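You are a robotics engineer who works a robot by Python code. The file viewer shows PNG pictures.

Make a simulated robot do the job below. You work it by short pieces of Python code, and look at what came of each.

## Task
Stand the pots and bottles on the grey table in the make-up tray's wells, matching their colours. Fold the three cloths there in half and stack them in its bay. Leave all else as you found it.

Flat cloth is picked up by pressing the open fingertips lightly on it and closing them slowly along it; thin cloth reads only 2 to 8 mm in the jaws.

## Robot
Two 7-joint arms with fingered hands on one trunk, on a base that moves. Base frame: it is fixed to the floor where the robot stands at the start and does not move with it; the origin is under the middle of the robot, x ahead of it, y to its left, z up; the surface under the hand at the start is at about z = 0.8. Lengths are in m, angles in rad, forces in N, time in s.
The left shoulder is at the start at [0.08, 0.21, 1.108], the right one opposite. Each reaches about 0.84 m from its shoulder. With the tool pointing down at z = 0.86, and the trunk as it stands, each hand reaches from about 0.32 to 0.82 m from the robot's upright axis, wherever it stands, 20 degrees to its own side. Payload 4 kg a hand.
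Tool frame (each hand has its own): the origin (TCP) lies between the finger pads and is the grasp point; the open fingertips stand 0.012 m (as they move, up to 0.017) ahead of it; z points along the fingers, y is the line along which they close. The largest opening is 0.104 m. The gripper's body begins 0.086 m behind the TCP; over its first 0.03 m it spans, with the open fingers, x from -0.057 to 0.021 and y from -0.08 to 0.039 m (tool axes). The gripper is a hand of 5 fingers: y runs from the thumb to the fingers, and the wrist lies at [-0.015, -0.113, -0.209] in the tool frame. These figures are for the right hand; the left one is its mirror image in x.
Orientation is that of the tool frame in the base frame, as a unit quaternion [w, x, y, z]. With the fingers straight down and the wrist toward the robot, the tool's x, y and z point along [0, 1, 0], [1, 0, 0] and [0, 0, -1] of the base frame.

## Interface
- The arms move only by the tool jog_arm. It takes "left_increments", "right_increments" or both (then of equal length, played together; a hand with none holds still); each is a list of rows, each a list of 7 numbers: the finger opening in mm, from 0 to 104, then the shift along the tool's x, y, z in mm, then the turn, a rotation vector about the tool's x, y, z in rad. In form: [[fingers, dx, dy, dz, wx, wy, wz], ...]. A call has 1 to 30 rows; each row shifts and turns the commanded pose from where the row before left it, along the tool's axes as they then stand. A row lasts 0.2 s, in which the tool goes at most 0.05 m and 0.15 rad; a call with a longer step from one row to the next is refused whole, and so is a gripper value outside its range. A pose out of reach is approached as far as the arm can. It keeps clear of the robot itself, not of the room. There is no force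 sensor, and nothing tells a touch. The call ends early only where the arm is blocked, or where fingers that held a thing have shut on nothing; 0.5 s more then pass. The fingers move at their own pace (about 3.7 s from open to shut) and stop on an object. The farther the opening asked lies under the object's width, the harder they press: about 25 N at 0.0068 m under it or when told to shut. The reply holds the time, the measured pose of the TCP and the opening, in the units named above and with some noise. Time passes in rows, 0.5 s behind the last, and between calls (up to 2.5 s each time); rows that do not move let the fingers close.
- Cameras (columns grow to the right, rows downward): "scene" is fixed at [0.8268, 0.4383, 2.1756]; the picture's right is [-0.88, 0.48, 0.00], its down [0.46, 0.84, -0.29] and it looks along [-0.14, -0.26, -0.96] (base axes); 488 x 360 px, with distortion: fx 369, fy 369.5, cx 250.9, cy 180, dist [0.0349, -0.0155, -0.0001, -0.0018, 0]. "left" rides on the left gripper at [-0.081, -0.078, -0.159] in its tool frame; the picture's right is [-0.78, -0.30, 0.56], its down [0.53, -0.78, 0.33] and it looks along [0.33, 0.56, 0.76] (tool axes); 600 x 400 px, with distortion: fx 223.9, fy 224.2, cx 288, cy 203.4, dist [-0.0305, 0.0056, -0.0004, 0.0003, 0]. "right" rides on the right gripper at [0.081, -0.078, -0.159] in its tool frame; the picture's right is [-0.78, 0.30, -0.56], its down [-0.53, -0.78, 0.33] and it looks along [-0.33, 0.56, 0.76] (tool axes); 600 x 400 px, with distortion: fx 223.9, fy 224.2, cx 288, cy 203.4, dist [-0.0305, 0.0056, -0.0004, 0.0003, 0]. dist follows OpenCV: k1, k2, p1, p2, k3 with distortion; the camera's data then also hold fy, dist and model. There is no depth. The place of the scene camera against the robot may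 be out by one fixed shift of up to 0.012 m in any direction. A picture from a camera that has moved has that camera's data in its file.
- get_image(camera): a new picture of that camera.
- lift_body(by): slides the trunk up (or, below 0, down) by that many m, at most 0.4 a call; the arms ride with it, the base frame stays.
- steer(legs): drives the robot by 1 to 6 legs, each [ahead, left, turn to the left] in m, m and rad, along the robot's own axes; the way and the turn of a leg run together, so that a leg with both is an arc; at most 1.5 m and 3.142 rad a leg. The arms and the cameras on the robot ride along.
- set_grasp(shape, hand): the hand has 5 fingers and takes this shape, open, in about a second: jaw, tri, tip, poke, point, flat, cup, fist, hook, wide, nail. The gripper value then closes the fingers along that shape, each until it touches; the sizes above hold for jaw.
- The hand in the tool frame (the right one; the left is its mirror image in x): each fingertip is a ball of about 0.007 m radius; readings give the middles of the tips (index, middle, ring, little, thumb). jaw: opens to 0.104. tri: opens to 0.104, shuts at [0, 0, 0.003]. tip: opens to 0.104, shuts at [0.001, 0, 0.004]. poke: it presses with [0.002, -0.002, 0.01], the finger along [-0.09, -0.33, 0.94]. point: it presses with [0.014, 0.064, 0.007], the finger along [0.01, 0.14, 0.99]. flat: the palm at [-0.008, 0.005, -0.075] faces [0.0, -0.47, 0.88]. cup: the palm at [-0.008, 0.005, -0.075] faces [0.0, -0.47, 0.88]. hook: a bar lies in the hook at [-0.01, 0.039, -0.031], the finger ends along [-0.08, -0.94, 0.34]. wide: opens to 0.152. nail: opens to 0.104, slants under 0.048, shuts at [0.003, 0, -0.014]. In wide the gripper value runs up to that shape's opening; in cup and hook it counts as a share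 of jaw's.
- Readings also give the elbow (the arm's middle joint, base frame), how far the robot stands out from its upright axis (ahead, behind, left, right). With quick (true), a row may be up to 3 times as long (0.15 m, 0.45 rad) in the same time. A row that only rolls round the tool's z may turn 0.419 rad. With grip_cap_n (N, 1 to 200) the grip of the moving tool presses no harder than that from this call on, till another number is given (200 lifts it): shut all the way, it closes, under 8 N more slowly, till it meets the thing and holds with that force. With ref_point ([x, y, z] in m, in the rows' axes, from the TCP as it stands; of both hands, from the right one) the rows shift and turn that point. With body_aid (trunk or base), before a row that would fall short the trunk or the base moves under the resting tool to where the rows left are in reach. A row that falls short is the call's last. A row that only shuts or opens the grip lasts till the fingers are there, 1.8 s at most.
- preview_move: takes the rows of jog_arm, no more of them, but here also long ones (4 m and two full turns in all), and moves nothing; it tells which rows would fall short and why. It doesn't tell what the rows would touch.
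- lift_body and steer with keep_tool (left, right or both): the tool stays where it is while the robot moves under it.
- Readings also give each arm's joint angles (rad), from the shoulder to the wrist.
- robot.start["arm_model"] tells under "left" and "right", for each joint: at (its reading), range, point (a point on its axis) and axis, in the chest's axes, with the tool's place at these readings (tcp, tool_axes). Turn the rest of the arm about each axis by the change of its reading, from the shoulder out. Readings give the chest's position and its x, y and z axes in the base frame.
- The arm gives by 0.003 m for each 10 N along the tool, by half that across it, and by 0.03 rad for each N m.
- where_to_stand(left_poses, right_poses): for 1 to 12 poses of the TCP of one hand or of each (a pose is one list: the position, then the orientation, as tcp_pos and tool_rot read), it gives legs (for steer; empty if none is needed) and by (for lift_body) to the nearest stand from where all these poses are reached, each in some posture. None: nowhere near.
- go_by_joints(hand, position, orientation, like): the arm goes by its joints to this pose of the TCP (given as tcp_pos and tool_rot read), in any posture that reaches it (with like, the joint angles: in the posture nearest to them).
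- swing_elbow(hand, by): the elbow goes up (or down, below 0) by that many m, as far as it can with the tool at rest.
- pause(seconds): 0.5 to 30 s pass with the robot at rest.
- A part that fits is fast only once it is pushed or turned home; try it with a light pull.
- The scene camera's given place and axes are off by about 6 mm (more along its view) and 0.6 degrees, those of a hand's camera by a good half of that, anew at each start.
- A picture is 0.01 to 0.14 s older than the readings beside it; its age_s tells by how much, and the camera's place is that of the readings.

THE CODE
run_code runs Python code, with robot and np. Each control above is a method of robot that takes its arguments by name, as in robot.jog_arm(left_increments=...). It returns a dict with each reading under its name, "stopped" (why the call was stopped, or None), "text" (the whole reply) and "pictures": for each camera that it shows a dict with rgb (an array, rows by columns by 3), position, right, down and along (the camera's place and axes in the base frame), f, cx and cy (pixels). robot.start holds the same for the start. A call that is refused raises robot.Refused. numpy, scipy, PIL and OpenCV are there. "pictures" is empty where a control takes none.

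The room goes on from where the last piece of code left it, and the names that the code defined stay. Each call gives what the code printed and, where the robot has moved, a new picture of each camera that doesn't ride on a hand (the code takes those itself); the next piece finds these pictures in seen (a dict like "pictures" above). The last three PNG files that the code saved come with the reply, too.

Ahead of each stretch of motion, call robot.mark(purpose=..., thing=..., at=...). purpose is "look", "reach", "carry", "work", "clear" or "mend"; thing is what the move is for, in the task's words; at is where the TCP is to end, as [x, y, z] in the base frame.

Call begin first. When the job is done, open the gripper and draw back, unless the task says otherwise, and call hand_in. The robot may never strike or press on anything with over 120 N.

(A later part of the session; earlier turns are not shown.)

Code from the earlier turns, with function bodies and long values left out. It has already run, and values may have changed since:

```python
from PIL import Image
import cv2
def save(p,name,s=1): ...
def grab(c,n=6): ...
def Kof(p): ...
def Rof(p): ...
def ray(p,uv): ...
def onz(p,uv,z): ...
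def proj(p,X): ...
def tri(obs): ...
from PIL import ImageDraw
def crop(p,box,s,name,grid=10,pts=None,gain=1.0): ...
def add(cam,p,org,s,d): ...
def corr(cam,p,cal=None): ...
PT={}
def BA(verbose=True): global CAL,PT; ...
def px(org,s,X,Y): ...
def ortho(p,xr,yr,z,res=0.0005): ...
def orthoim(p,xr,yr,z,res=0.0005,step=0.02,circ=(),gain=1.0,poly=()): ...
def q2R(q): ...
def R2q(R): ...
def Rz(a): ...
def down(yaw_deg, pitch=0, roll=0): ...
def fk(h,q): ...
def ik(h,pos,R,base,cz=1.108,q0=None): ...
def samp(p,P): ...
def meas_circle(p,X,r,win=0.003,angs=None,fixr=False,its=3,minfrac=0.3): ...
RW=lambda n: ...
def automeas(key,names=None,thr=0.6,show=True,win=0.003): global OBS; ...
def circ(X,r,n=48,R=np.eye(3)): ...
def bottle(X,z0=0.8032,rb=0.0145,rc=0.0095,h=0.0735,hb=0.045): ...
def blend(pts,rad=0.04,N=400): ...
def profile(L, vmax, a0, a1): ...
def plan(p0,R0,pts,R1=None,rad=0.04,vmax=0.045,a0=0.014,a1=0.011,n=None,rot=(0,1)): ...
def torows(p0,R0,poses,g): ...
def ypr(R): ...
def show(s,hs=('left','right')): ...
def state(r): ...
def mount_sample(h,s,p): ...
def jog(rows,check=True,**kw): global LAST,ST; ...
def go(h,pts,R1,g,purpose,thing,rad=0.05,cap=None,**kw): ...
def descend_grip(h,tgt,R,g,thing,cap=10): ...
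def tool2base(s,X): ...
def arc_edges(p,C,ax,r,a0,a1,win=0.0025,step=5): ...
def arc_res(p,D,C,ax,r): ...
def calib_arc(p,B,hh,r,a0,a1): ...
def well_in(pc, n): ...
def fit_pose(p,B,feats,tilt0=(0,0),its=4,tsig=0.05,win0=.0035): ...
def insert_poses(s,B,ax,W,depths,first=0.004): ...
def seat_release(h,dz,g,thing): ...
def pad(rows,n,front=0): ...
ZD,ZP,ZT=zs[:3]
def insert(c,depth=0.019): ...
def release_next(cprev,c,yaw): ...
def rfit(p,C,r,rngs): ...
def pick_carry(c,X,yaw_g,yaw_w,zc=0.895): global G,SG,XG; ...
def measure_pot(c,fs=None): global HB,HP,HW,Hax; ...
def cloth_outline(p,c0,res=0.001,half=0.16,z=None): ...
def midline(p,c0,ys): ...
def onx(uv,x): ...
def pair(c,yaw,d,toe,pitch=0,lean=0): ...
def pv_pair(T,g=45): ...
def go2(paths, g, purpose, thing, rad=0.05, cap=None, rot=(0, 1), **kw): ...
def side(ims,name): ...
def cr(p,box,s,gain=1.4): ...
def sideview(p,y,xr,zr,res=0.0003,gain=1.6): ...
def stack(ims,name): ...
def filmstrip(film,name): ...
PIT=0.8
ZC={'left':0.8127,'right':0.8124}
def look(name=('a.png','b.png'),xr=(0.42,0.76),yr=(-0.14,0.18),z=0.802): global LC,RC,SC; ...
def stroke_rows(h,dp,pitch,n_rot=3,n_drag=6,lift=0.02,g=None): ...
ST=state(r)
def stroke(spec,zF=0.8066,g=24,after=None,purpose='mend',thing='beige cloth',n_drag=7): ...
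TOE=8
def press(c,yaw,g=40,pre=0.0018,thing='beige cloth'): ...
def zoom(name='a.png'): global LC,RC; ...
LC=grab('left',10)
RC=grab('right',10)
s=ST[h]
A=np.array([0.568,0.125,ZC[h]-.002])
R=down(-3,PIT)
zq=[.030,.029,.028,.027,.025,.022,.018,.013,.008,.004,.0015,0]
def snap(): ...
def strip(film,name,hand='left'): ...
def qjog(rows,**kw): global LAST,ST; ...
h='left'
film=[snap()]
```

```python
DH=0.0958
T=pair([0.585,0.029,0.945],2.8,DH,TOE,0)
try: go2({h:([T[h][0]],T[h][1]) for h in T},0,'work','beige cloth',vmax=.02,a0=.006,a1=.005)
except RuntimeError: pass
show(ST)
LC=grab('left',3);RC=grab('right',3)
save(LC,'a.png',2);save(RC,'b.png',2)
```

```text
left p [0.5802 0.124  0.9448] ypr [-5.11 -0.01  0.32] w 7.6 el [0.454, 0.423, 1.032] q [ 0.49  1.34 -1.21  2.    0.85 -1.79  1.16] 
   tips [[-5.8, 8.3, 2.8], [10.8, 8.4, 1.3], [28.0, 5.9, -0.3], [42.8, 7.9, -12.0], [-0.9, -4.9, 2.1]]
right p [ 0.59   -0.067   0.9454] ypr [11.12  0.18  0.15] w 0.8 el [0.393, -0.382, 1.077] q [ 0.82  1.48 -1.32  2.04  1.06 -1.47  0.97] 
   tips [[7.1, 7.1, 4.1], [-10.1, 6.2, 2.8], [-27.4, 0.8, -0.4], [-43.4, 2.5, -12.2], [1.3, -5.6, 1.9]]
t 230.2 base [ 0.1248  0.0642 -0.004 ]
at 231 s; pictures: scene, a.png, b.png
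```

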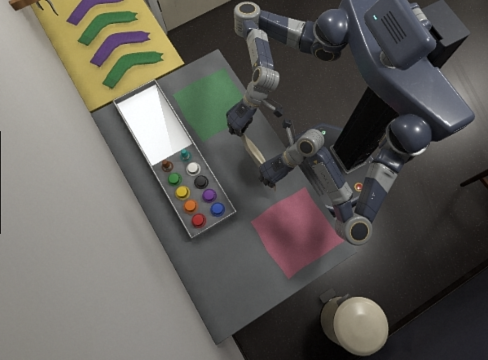

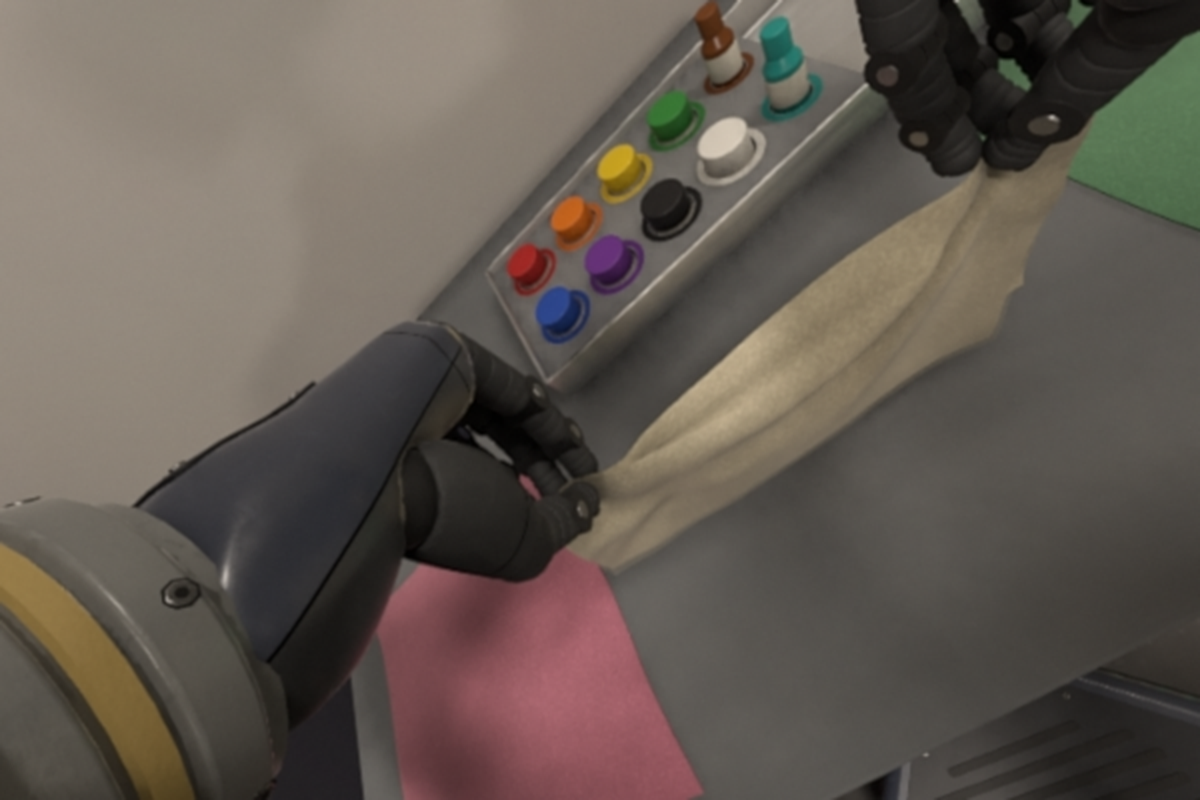

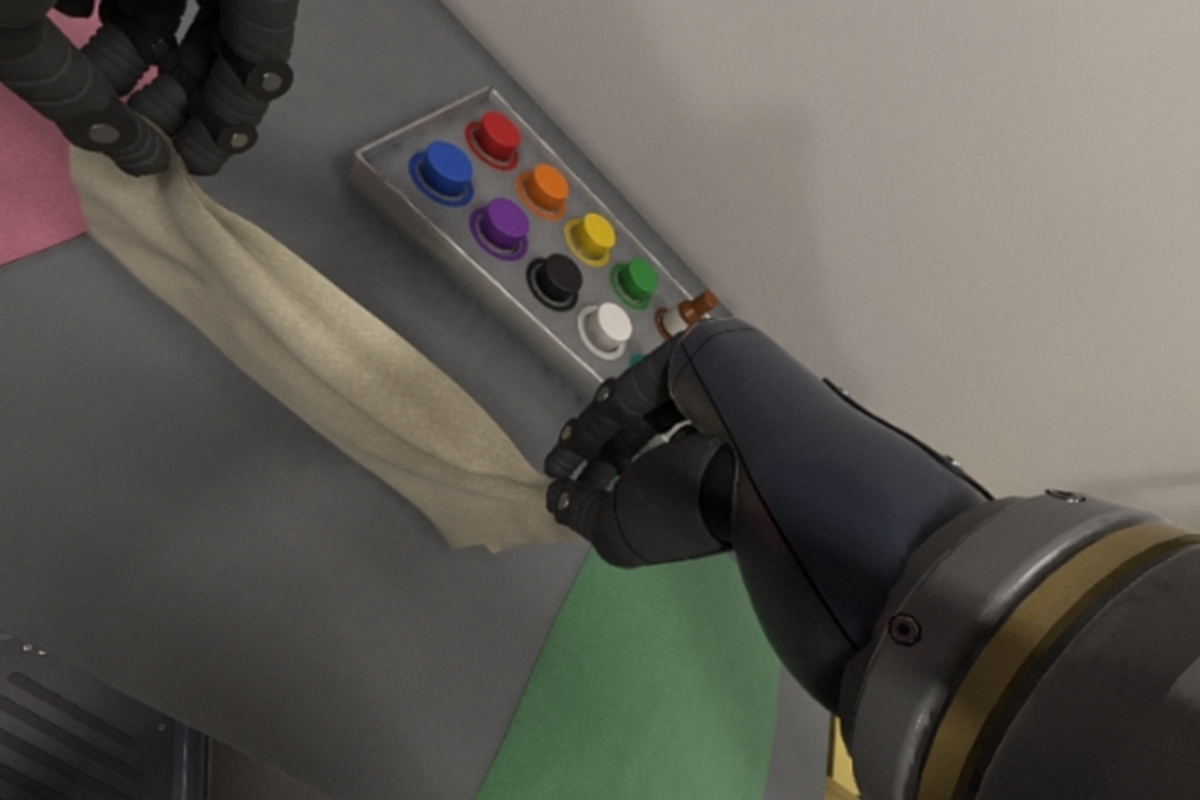

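```python
def frontview(p,c,yaw,zr,half=0.16,res=0.0005,gain=1.6):
    F=Rz(np.radians(yaw)); us=np.arange(half,-half,-res); zs_=np.arange(zr[1],zr[0],-res)
    Z,U=np.meshgrid(zs_,us,indexing='ij'); P=np.stack([c[0]+F[0,1]*U,c[1]+F[1,1]*U,Z],-1)
    uv=proj(p,P.reshape(-1,3)).astype(np.float32)
    a=cv2.remap(p['rgb'],uv[:,0].reshape(U.shape),uv[:,1].reshape(U.shape),cv2.INTER_CUBIC)
    im=Image.fromarray(np.clip(a*gain,0,255).astype(np.uint8)); d=ImageDraw.Draw(im)
    for u in np.arange(-.14,.15,.02): cc=(half-u)/res; d.line([cc,0,cc,8],fill='yellow'); d.text((cc-10,10),'%.2f'%u,fill='yellow')
    for z in np.arange(np.ceil(zr[0]/.02)*.02,zr[1],.02): r=(zr[1]-z)/res; d.line([0,r,8,r],fill='yellow'); d.text((10,r-5),'%.2f'%z,fill='yellow')
    return im
LC=grab('left',5);RC=grab('right',5);SC=grab('scene',6)
c=(ST['left']['p']+ST['right']['p'])/2
side([frontview(corr('left',LC),c,2.8,(.76,.98)),frontview(corr('right',RC),c,2.8,(.76,.98))],'a.png')
Lc_,Rc_=corr('left',LC),corr('right',RC)
for nm,a,b in[('near-half right corner',(992,338),(452,548)),('far-half right corner',(1024,283),(492,553)),('left corner',(613,573),(88,232))]:
    print(nm,tri([(Lc_,px((0,0),2,*a)),(Rc_,px((0,0),2,*b))]))
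crop(SC,(220,110,310,200),10,'b.png')
```

```text
near-half right corner (array([ 0.57751235, -0.06996495,  0.81314455]), [array([-0., -0.]), array([-0.,  0.])])
far-half right corner (array([ 0.58126272, -0.08456178,  0.84429095]), [array([0.2, 0.1]), array([ 0.1, -0.2])])
left corner (array([0.57699522, 0.17550311, 0.84082364]), [array([-0.1, -0.1]), array([-0.2,  0.1])])
at 231 s; pictures: a.png, b.png
```

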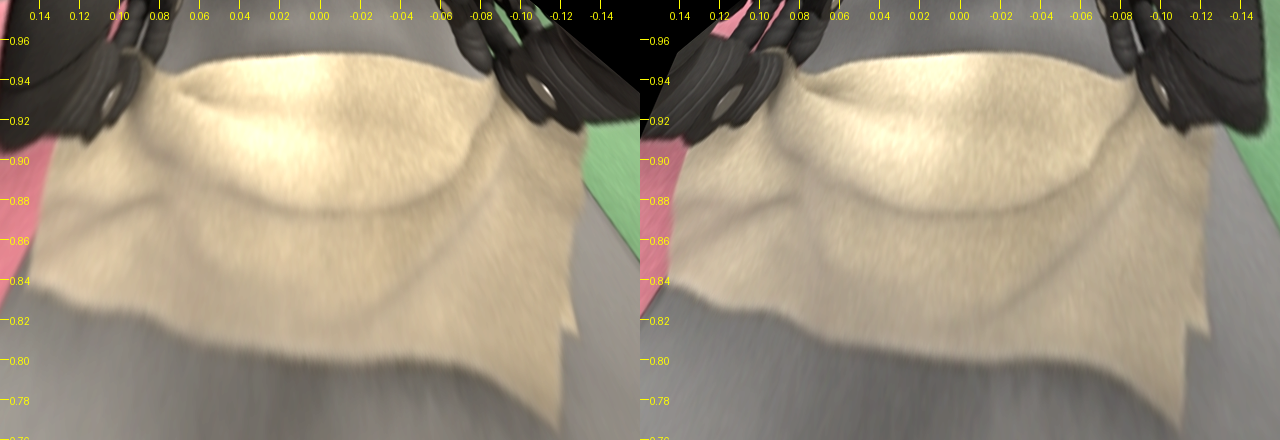

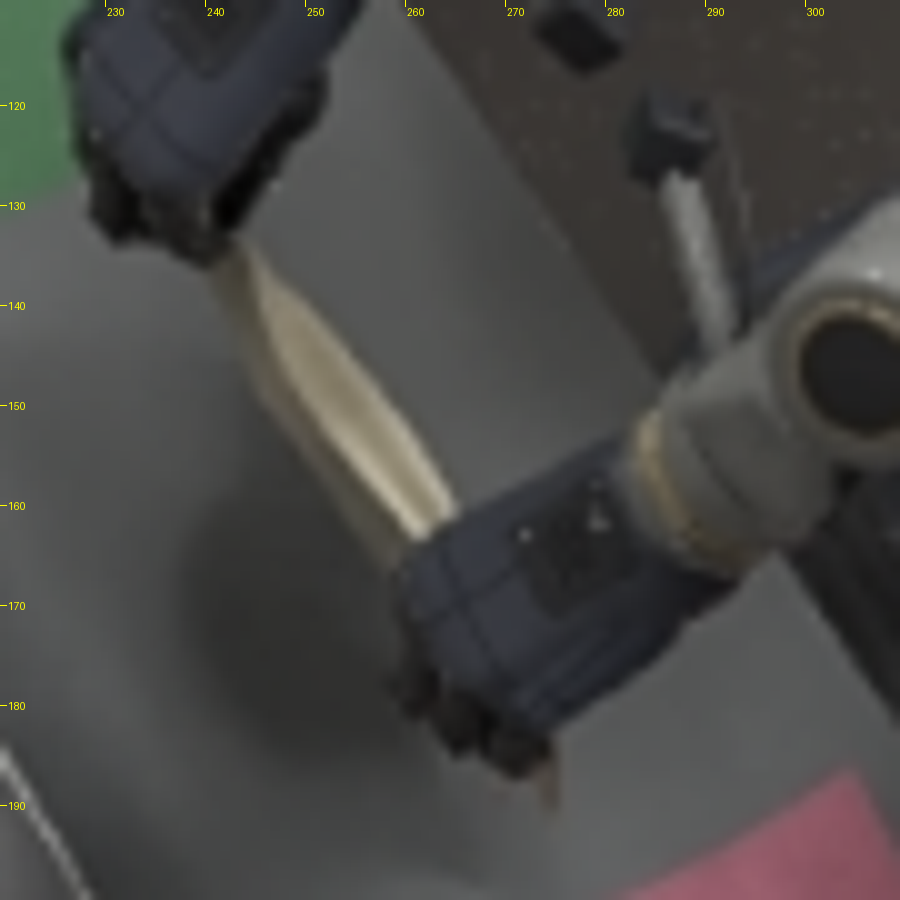

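```python
def drive_to(x,y,hd,**kw):
    global ST
    b=ST['base']; turn=hd-b[2]; d=Rz(-(b[2]+turn/2))@[x-b[0],y-b[1],0]
    r=robot.steer(legs=[[float(d[0]),float(d[1]),float(turn)]],**kw); ST=state(r)
    if r['stopped']: print(r['text'])
    return r
BY=3.05
T=pair([0.615,0.037,0.985],-0.2,DH,TOE,0)
try:
    go2({h:([T[h][0]],T[h][1]) for h in T},0,'carry','beige cloth',vmax=.02,a0=.006,a1=.005)
    robot.mark(purpose='carry',thing='beige cloth',at=[0.67,-0.425,0.985])
    drive_to(0.175,-0.33,np.radians(BY))
except RuntimeError: pass
show(ST)
LC=grab('left',5);RC=grab('right',5)
save(LC,'a.png',2);save(RC,'b.png',2)
```

```text
left p [ 0.6609 -0.2392  0.9846] ypr [-4.78 -0.07 -0.25] w 7.6 el [0.486, 0.044, 1.055] q [ 0.5   1.43 -1.11  1.86  0.96 -1.74  0.98] 
   tips [[-5.8, 8.3, 2.8], [10.8, 8.4, 1.3], [28.0, 5.9, -0.3], [42.8, 7.9, -12.0], [-0.9, -4.9, 2.1]]
right p [ 0.6714 -0.4305  0.985 ] ypr [10.87 -0.03 -0.32] w 0.8 el [0.492, -0.747, 1.107] q [ 0.72  1.59 -1.24  1.91  1.14 -1.54  0.99] 
   tips [[7.1, 7.1, 4.1], [-10.1, 6.2, 2.8], [-27.4, 0.8, -0.4], [-43.4, 2.5, -12.2], [1.3, -5.6, 1.9]]
t 235.7 base [ 0.174  -0.3426  0.056 ]
at 237 s; pictures: scene, a.png, b.png
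```

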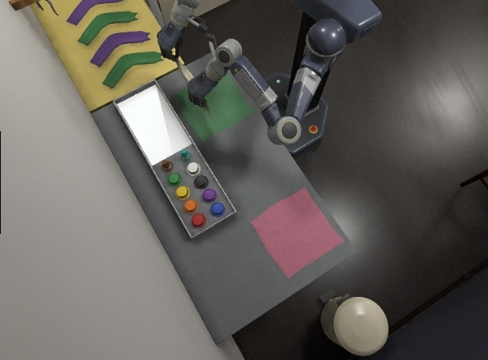

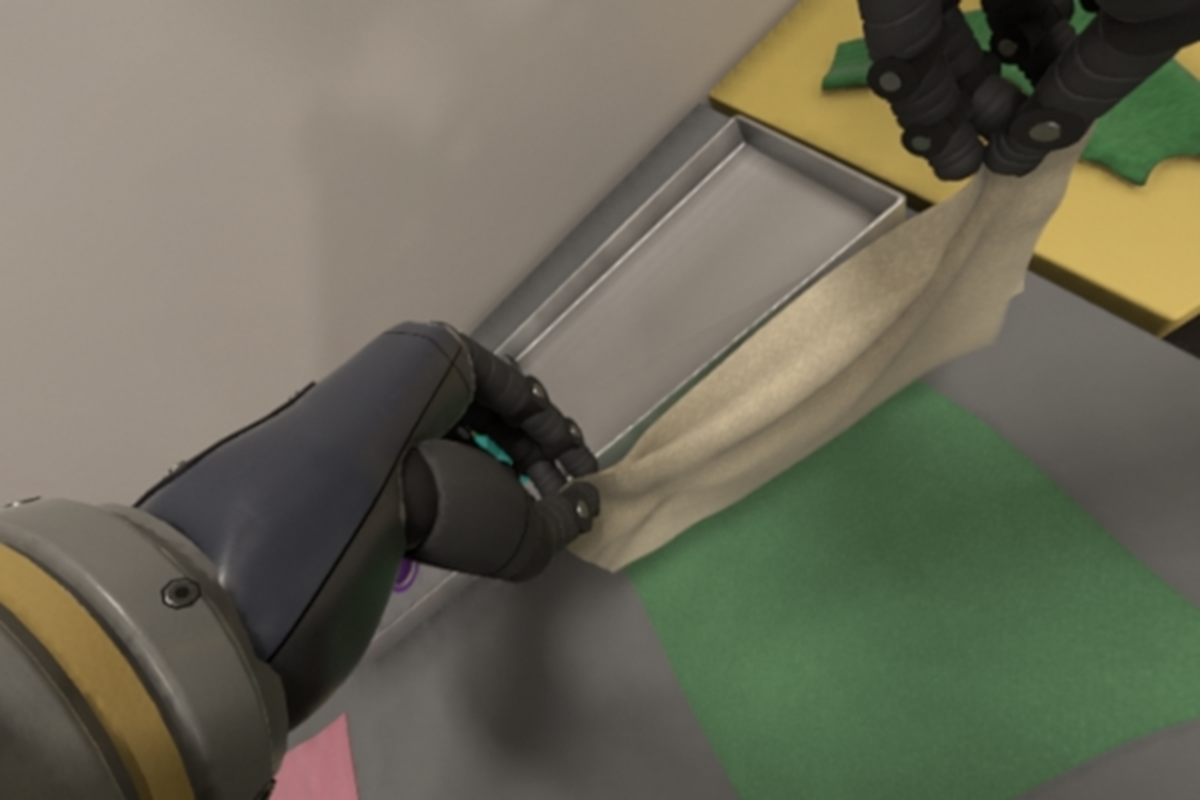

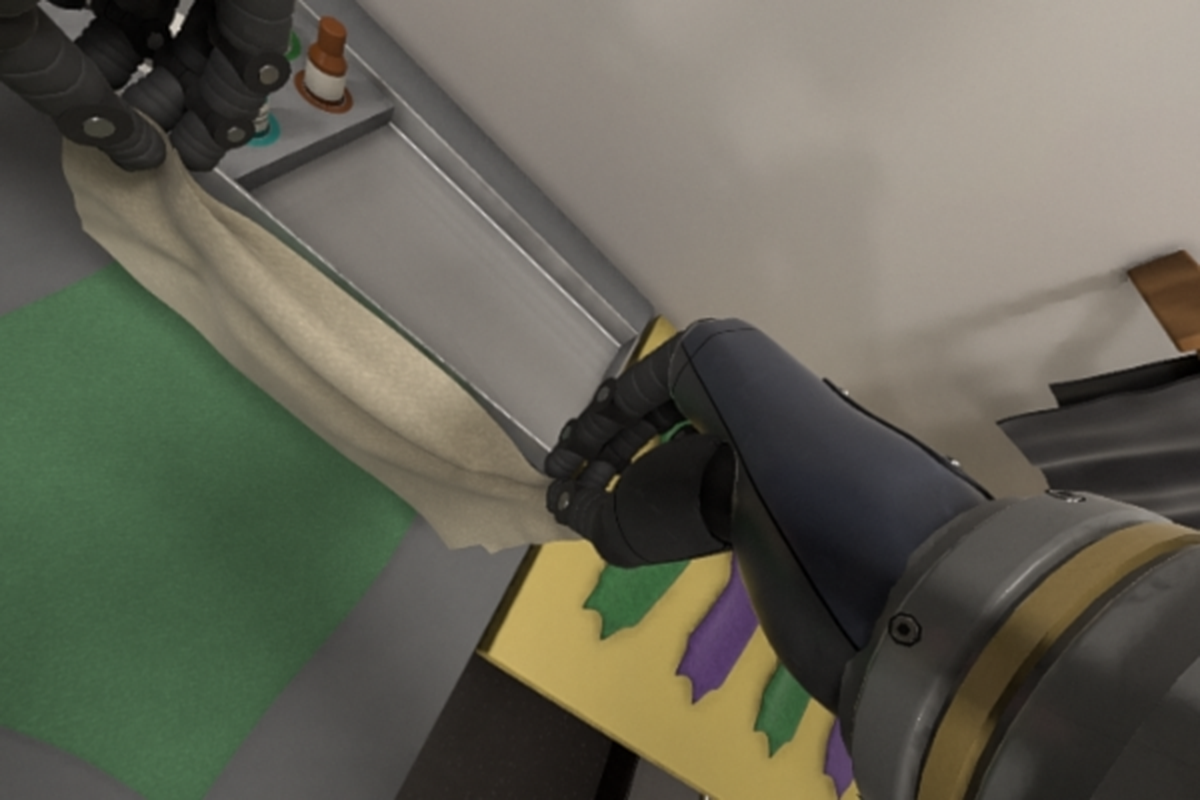

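```python
Lc_,Rc_=corr('left',LC),corr('right',RC)
print('tFR',onz(Lc_,px((0,0),2,737,118),.8362).round(4),'tNR',onz(Lc_,px((0,0),2,902,197),.8362).round(4))
print('deck far',onz(Rc_,px((0,0),2,393,108),ZD).round(4),'deck near',onz(Rc_,px((0,0),2,234,180),ZD).round(4))
for z in(.805,.807,.809): print(z,onz(Rc_,px((0,0),2,392,123),z).round(4),onz(Lc_,px((0,0),2,745,142),z).round(4),onz(Rc_,px((0,0),2,621,347),z).round(4))
xr=(0.72,1.0);yr=(-0.52,-0.1)
side([orthoim(Lc_,xr,yr,.8362,0.00055,0.02,gain=1.4,poly=[[PT[k] for k in('tNL','tFL','tFR','tNR')]]),orthoim(Rc_,xr,yr,.8362,0.00055,0.02,gain=1.4,poly=[[PT[k] for k in('tNL','tFL','tFR','tNR')]])],'a.png')
```

```text
tFR [ 0.9575 -0.4713  0.8362] tNR [ 0.7767 -0.4828  0.8362]
deck far [ 0.9375 -0.1513  0.8272] deck near [ 0.7657 -0.1601  0.8272]
0.805 [ 0.9464 -0.1494  0.805 ] [ 0.961  -0.4723  0.805 ] [ 0.9609 -0.4718  0.805 ]
0.807 [ 0.9442 -0.1507  0.807 ] [ 0.9587 -0.4714  0.807 ] [ 0.9587 -0.4712  0.807 ]
0.809 [ 0.9421 -0.152   0.809 ] [ 0.9564 -0.4705  0.809 ] [ 0.9564 -0.4706  0.809 ]
at 237 s; pictures: a.png
```

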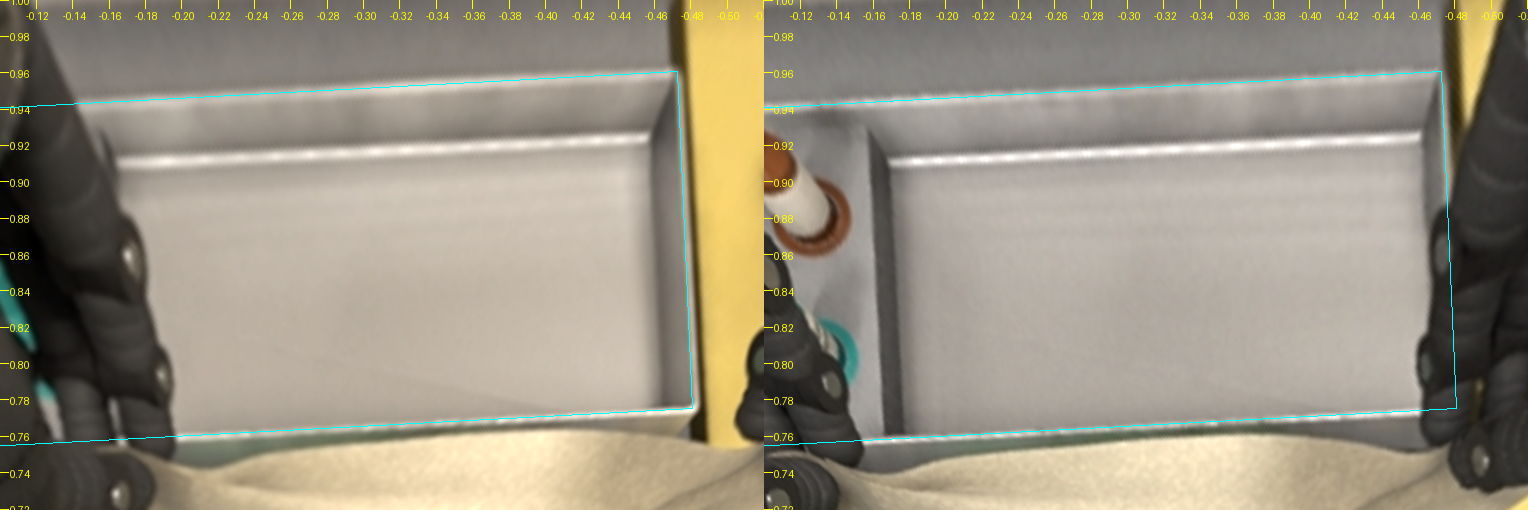

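```python
import inspect
show(ST)
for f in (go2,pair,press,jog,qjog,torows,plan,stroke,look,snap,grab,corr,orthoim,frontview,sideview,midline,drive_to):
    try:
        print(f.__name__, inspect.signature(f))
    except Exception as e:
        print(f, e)
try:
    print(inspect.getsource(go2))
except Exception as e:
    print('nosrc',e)
from PIL import Image
ps={c:grab(c,2) for c in ('scene','left','right')}
print(type(ps['scene']), list(ps['scene'].keys()) if isinstance(ps['scene'],dict) else '')
for c in ps:
    im=Image.fromarray(np.clip(ps[c]['rgb'],0,255).astype(np.uint8))
    im=im.resize((im.width*2,im.height*2),Image.LANCZOS)
    im.save(f'/tmp/now_{c}.png')
```

```text
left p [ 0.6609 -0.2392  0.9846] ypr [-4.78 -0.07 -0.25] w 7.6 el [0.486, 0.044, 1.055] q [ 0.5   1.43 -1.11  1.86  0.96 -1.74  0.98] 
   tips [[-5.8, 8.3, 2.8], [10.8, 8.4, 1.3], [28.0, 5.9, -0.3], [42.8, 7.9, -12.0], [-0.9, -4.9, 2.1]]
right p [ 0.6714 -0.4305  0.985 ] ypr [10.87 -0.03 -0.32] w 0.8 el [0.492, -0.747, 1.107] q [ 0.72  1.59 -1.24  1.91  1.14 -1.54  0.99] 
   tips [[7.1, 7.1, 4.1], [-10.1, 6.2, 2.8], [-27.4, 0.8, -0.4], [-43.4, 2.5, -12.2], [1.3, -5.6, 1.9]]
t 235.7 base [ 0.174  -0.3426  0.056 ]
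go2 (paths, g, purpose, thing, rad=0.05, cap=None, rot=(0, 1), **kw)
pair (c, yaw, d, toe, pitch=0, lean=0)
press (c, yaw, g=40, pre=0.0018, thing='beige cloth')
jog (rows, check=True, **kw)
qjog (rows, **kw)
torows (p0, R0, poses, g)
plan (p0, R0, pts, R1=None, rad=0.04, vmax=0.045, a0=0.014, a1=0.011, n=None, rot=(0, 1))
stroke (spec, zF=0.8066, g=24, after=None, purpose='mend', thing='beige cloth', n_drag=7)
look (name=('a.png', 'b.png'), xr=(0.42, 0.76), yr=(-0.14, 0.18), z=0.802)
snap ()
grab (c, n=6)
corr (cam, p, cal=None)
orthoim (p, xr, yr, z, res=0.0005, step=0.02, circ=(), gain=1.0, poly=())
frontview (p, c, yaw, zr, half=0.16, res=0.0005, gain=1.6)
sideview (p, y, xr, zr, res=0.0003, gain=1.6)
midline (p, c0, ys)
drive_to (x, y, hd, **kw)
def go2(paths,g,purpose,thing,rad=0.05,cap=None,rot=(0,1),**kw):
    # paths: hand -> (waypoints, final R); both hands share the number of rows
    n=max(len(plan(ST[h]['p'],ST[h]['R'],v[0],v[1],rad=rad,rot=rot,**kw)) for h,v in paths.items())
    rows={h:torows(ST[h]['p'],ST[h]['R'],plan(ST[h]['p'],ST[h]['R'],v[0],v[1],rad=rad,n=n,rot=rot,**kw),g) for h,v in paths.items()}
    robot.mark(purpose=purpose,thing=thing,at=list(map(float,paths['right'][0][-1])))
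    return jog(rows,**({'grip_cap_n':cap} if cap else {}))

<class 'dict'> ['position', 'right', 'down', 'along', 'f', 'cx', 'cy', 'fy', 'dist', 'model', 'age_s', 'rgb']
at 237 s; pictures: now_scene.png, now_left.png, now_right.png
```

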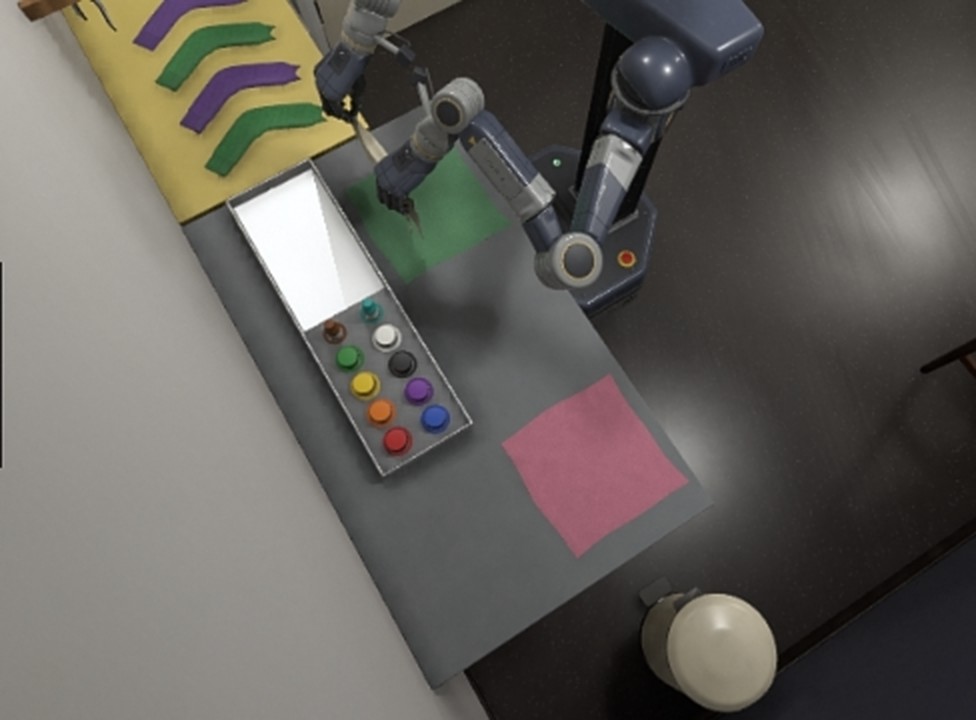

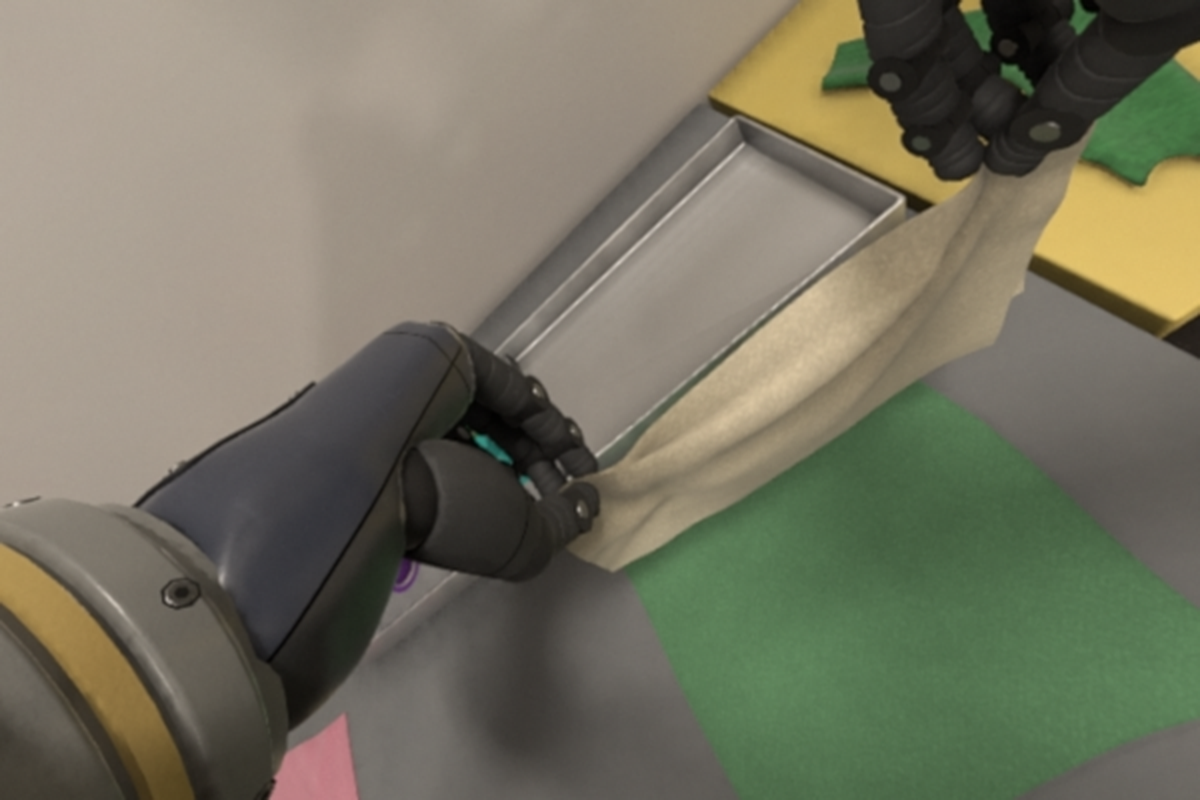

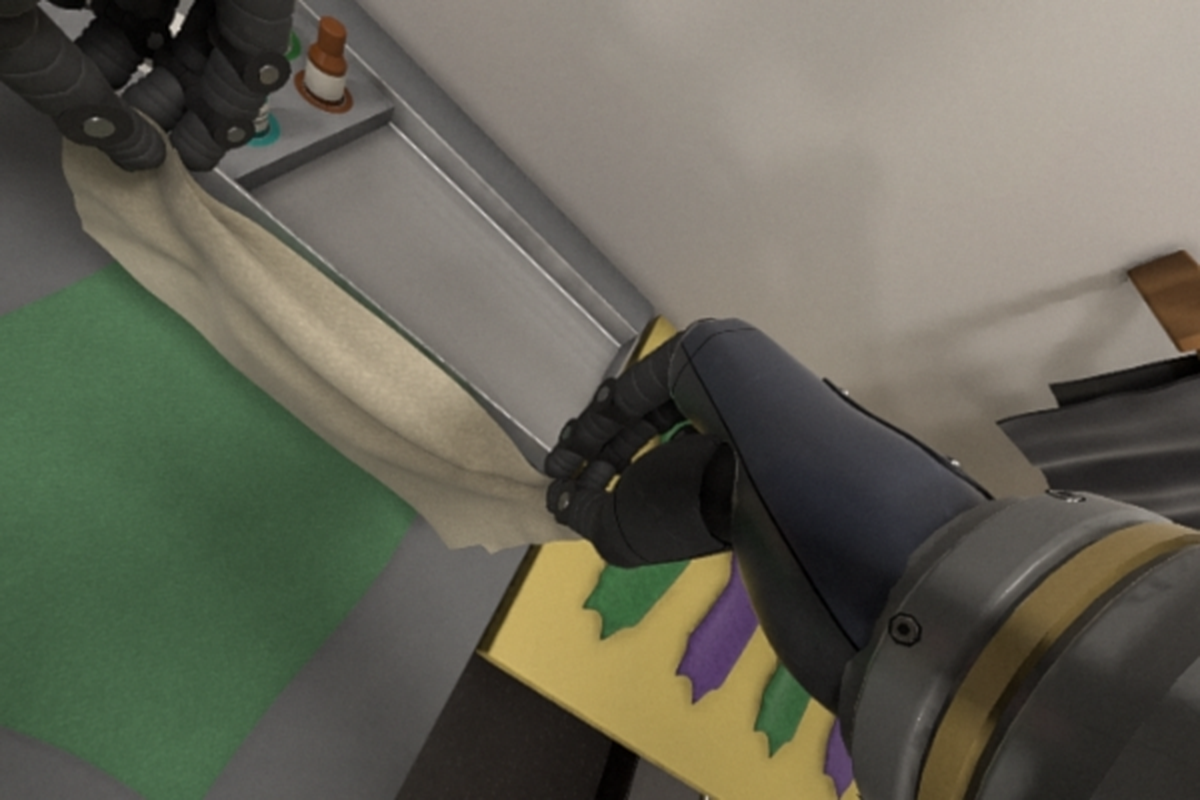

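```python
LC=grab('left',3);RC=grab('right',3)
c=(ST['left']['p']+ST['right']['p'])/2
stack([frontview(corr('left',LC),c[:2]-[0.008,0],3,(0.82,1.02),half=.18),frontview(corr('right',RC),c[:2]-[0.008,0],3,(0.82,1.02),half=.18)],'a.png')
print(c)
```

```text
[ 0.66615 -0.33485  0.9848 ]
at 237 s; pictures: a.png
```

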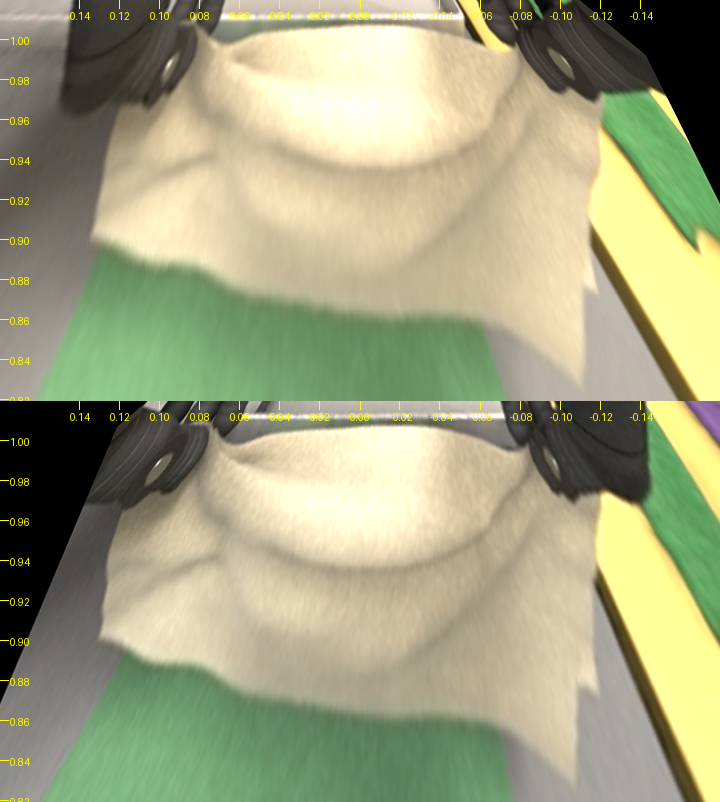

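```python
FB=Rz(np.radians(BY))
def bay(s,z,O,u=0): return np.r_[(np.r_[O,0]+FB@[s,u,0])[:2],z]
def baypath(pts,O,d,toe,pitch=0):
    out={}
    for h in('left','right'):
        P=[pair(bay(s,z,O),BY,d,toe,pitch)[h] for s,z in pts]
        out[h]=([q[0] for q in P],P[-1][1])
    return out
OB=np.array([0.770,-0.325])
pth=baypath([(0.026,0.990),(0.026,0.942)],OB,0.0963,8)
print(pth['left'][0],pth['right'][0])
go2(pth,0,'carry','beige cloth',rad=0.025,vmax=0.022,a0=0.006,a1=0.005)
show(ST)
look(xr=(0.70,1.0),yr=(-0.50,-0.12),z=0.809)
```

```text
[array([ 0.7908393 , -0.22745302,  0.99      ]), array([ 0.7908393 , -0.22745302,  0.942     ])] [array([ 0.80108704, -0.4197802 ,  0.99      ]), array([ 0.80108704, -0.4197802 ,  0.942     ])]
left p [ 0.7911 -0.2292  0.9421] ypr [-4.78 -0.08 -0.08] w 7.6 el [0.501, 0.015, 1.045] q [ 0.39  1.39 -1.16  1.36  0.87 -1.43  0.7 ] 
   tips [[-5.8, 8.3, 2.8], [10.8, 8.4, 1.3], [28.0, 5.9, -0.3], [42.8, 7.9, -12.0], [-0.9, -4.9, 2.1]]
right p [ 0.8016 -0.4208  0.942 ] ypr [11.03  0.02  0.16] w 0.8 el [0.525, -0.7, 1.083] q [ 0.53  1.51 -1.33  1.4   1.04 -1.3   0.73] 
   tips [[7.1, 7.1, 4.1], [-10.1, 6.2, 2.8], [-27.4, 0.8, -0.4], [-43.4, 2.5, -12.2], [1.3, -5.6, 1.9]]
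t 239.3 base [ 0.174  -0.3427  0.056 ]
at 240 s; pictures: scene, a.png, b.png
```

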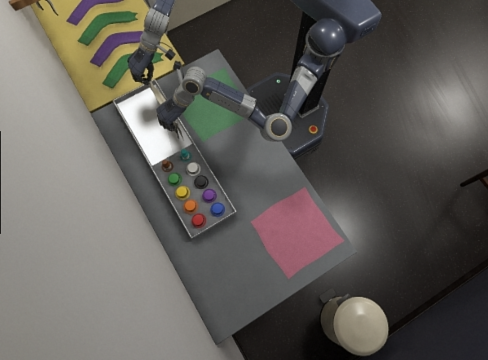

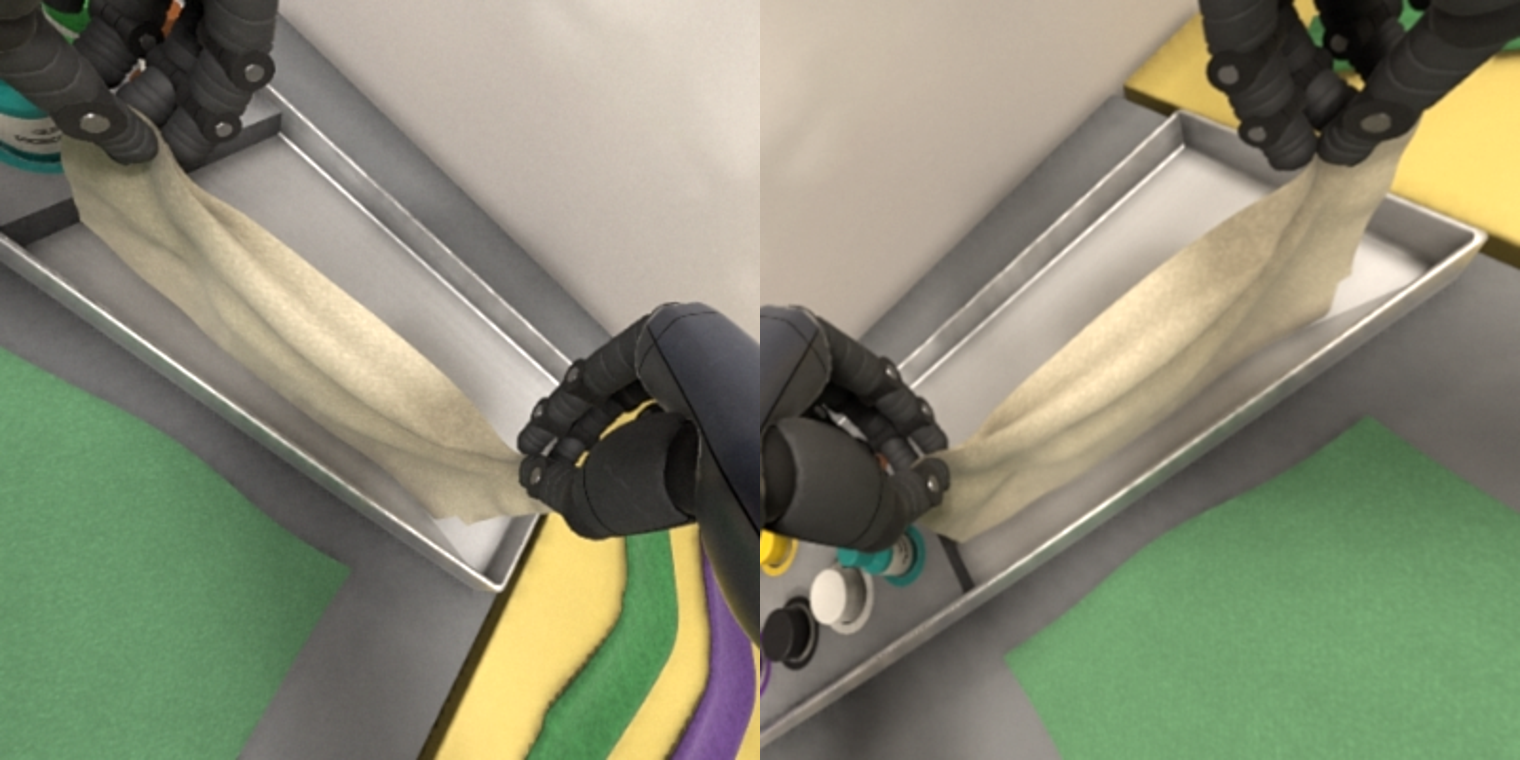

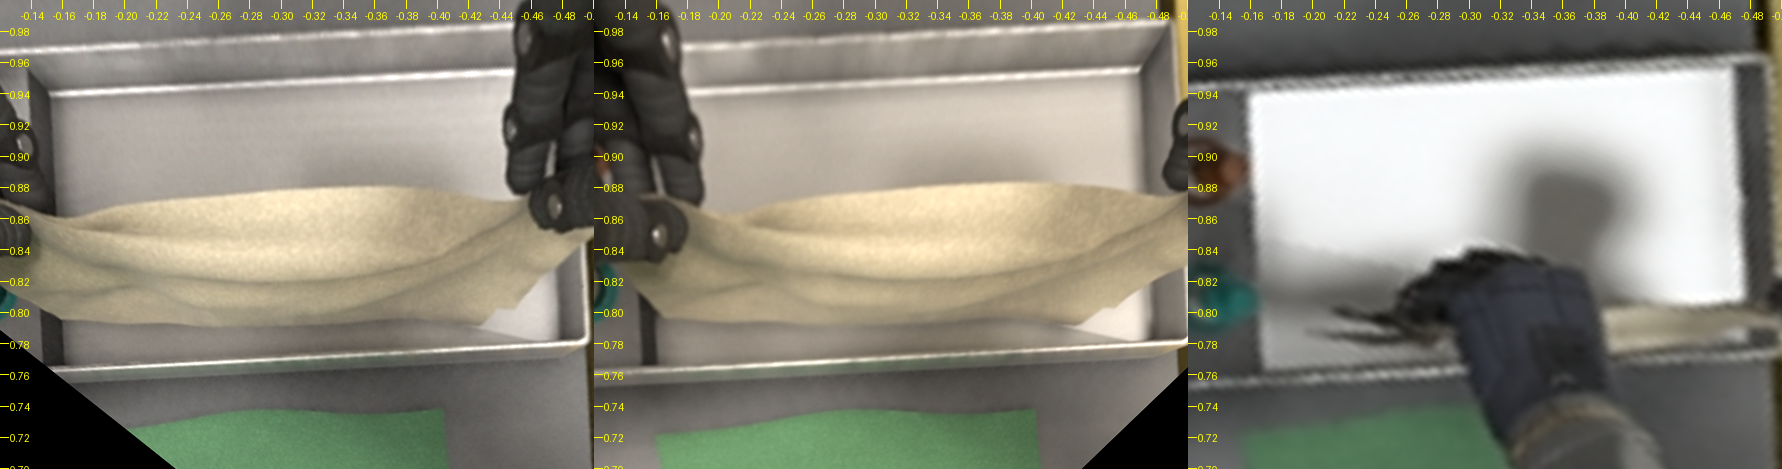

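```python
pth=baypath([(0.029,0.922),(0.072,0.872),(0.134,0.8235)],OB,0.0966,8)
go2(pth,0,'work','beige cloth',rad=0.02,vmax=0.016,a0=0.006,a1=0.004)
show(ST)
look(xr=(0.70,1.0),yr=(-0.50,-0.12),z=0.809)
```

```text
left p [ 0.8991 -0.221   0.8236] ypr [-4.94 -0.01  0.16] w 7.6 el [0.521, -0.052, 1.018] q [ 0.15  1.29 -1.18  0.71  0.84 -1.    0.43] 
   tips [[-5.8, 8.3, 2.8], [10.8, 8.4, 1.3], [28.0, 5.9, -0.3], [42.8, 7.9, -12.0], [-0.9, -4.9, 2.1]]
right p [ 0.9092 -0.4147  0.8233] ypr [11.03  0.07 -0.09] w 0.8 el [0.55, -0.624, 1.039] q [ 0.26  1.35 -1.39  0.76  1.02 -0.93  0.45] 
   tips [[7.1, 7.1, 4.1], [-10.1, 6.2, 2.8], [-27.4, 0.8, -0.4], [-43.4, 2.5, -12.2], [1.3, -5.6, 1.9]]
t 242.8 base [ 0.174  -0.3427  0.056 ]
at 243 s; pictures: scene, a.png, b.png
```

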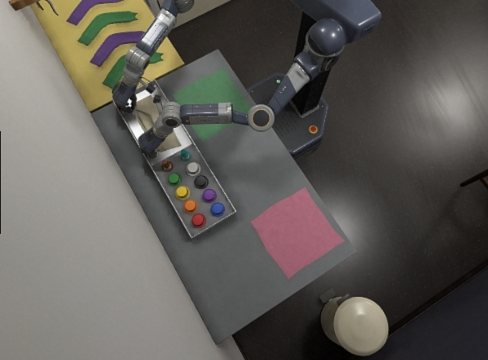

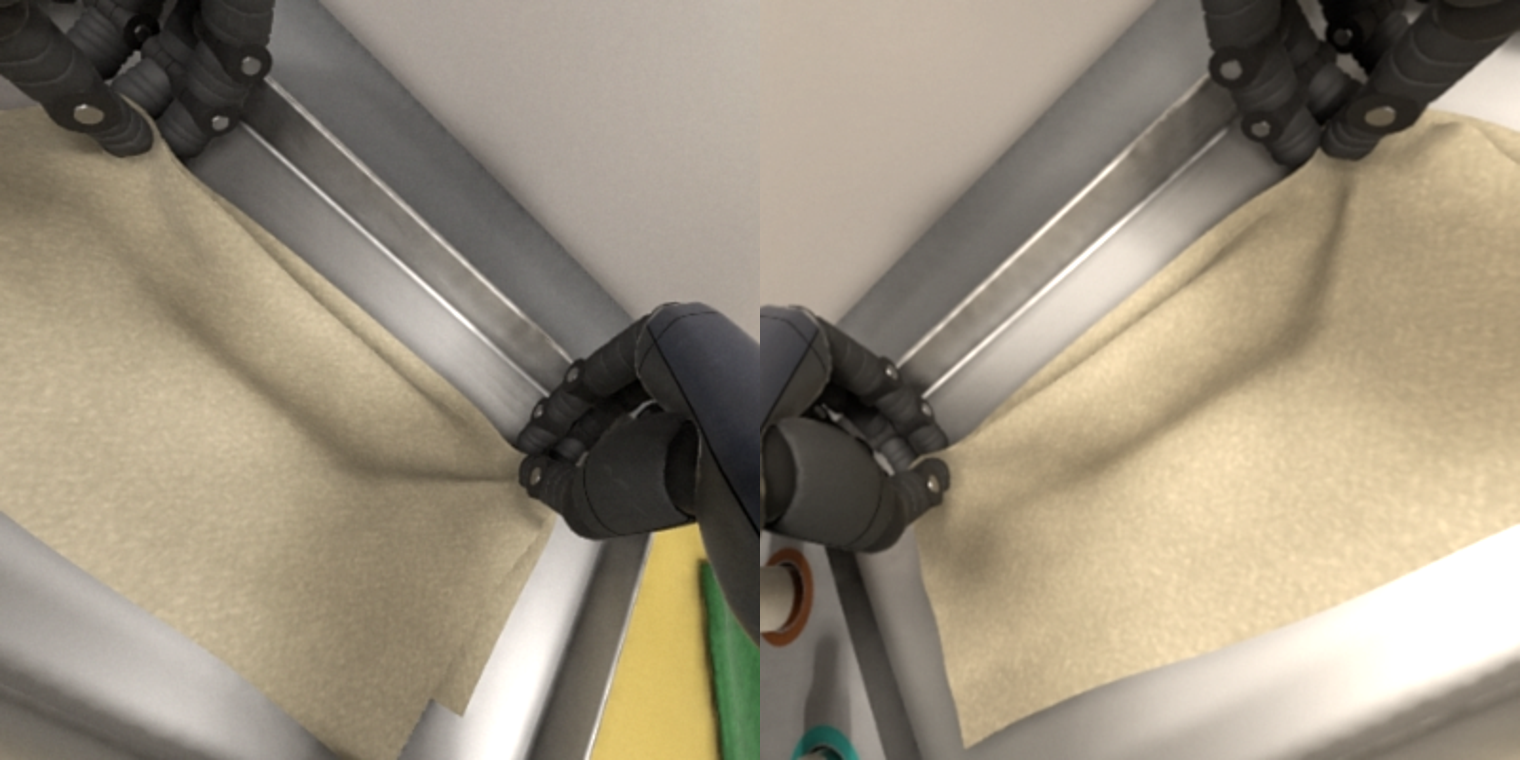

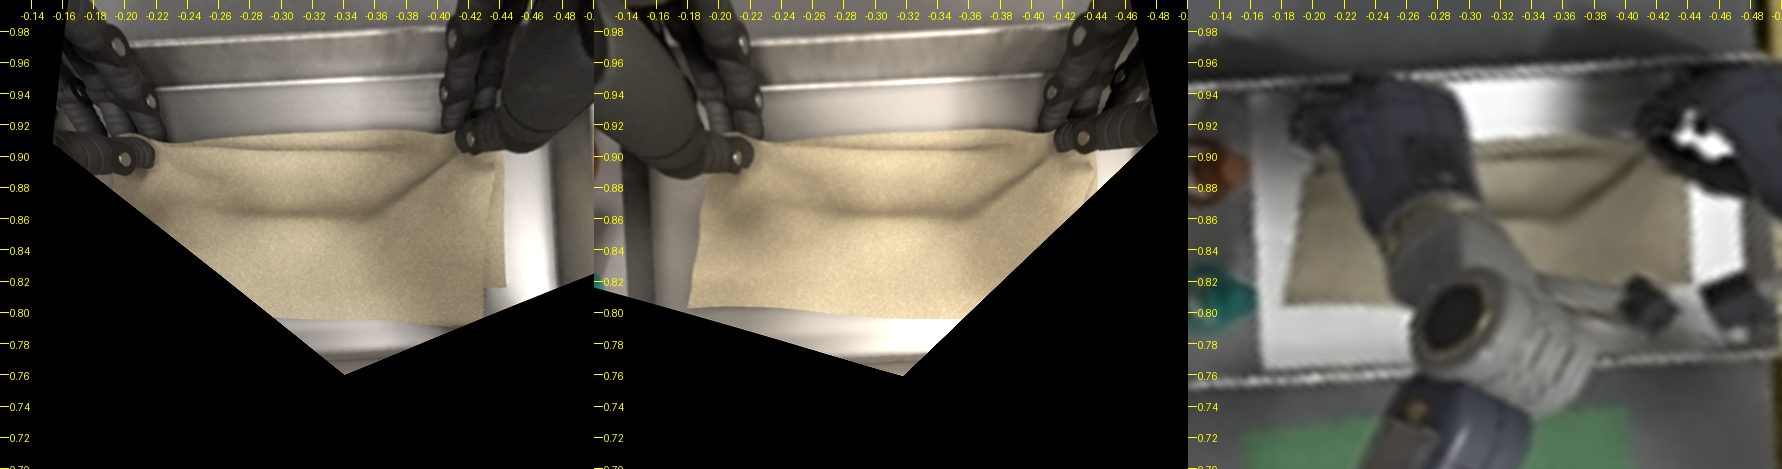

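```python
def release(O,s0,z0,d,thing,g=17,top=0.05):
    pts=[(s0+.001,z0),(s0+.005,z0+.002),(s0+.009,z0+.007),(s0+.011,z0+.017),(s0+.010,z0+.034),(s0+.004,z0+top)]
    rows={}
    for h in('left','right'):
        s=ST[h]; poses=[(s['p'],s['R'])]+[pair(bay(a,z,O),BY,d,8)[h] for a,z in pts]
        rows[h]=torows(s['p'],s['R'],poses,g)
    robot.mark(purpose='clear',thing=thing,at=list(map(float,poses[-1][0])))
    return qjog(rows)
release(OB,0.134,0.8235,0.0968,'beige cloth',top=0.055)
show(ST)
look(xr=(0.70,1.0),yr=(-0.50,-0.12),z=0.809)
```

```text
left p [ 0.9021 -0.2203  0.8781] ypr [-4.94  0.07  0.25] w 15.7 el [0.528, -0.049, 1.047] q [ 0.15  1.39 -1.18  0.73  0.9  -1.09  0.42] 
   tips [[-6.1, 16.2, 3.3], [10.2, 16.7, 3.5], [27.5, 16.7, 0.4], [44.1, 18.2, -12.7], [-0.3, -16.6, 2.9]]
right p [ 0.9126 -0.4148  0.8787] ypr [11.03  0.23 -0.1 ] w 16.5 el [0.555, -0.625, 1.067] q [ 0.26  1.45 -1.36  0.77  1.08 -1.02  0.43] 
   tips [[5.3, 15.5, 3.7], [-11.0, 16.1, 3.5], [-27.8, 15.1, 0.2], [-43.2, 17.5, -12.0], [0.0, -16.7, 3.1]]
t 245.4 base [ 0.174  -0.3427  0.056 ]
at 245 s; pictures: scene, a.png, b.png
```

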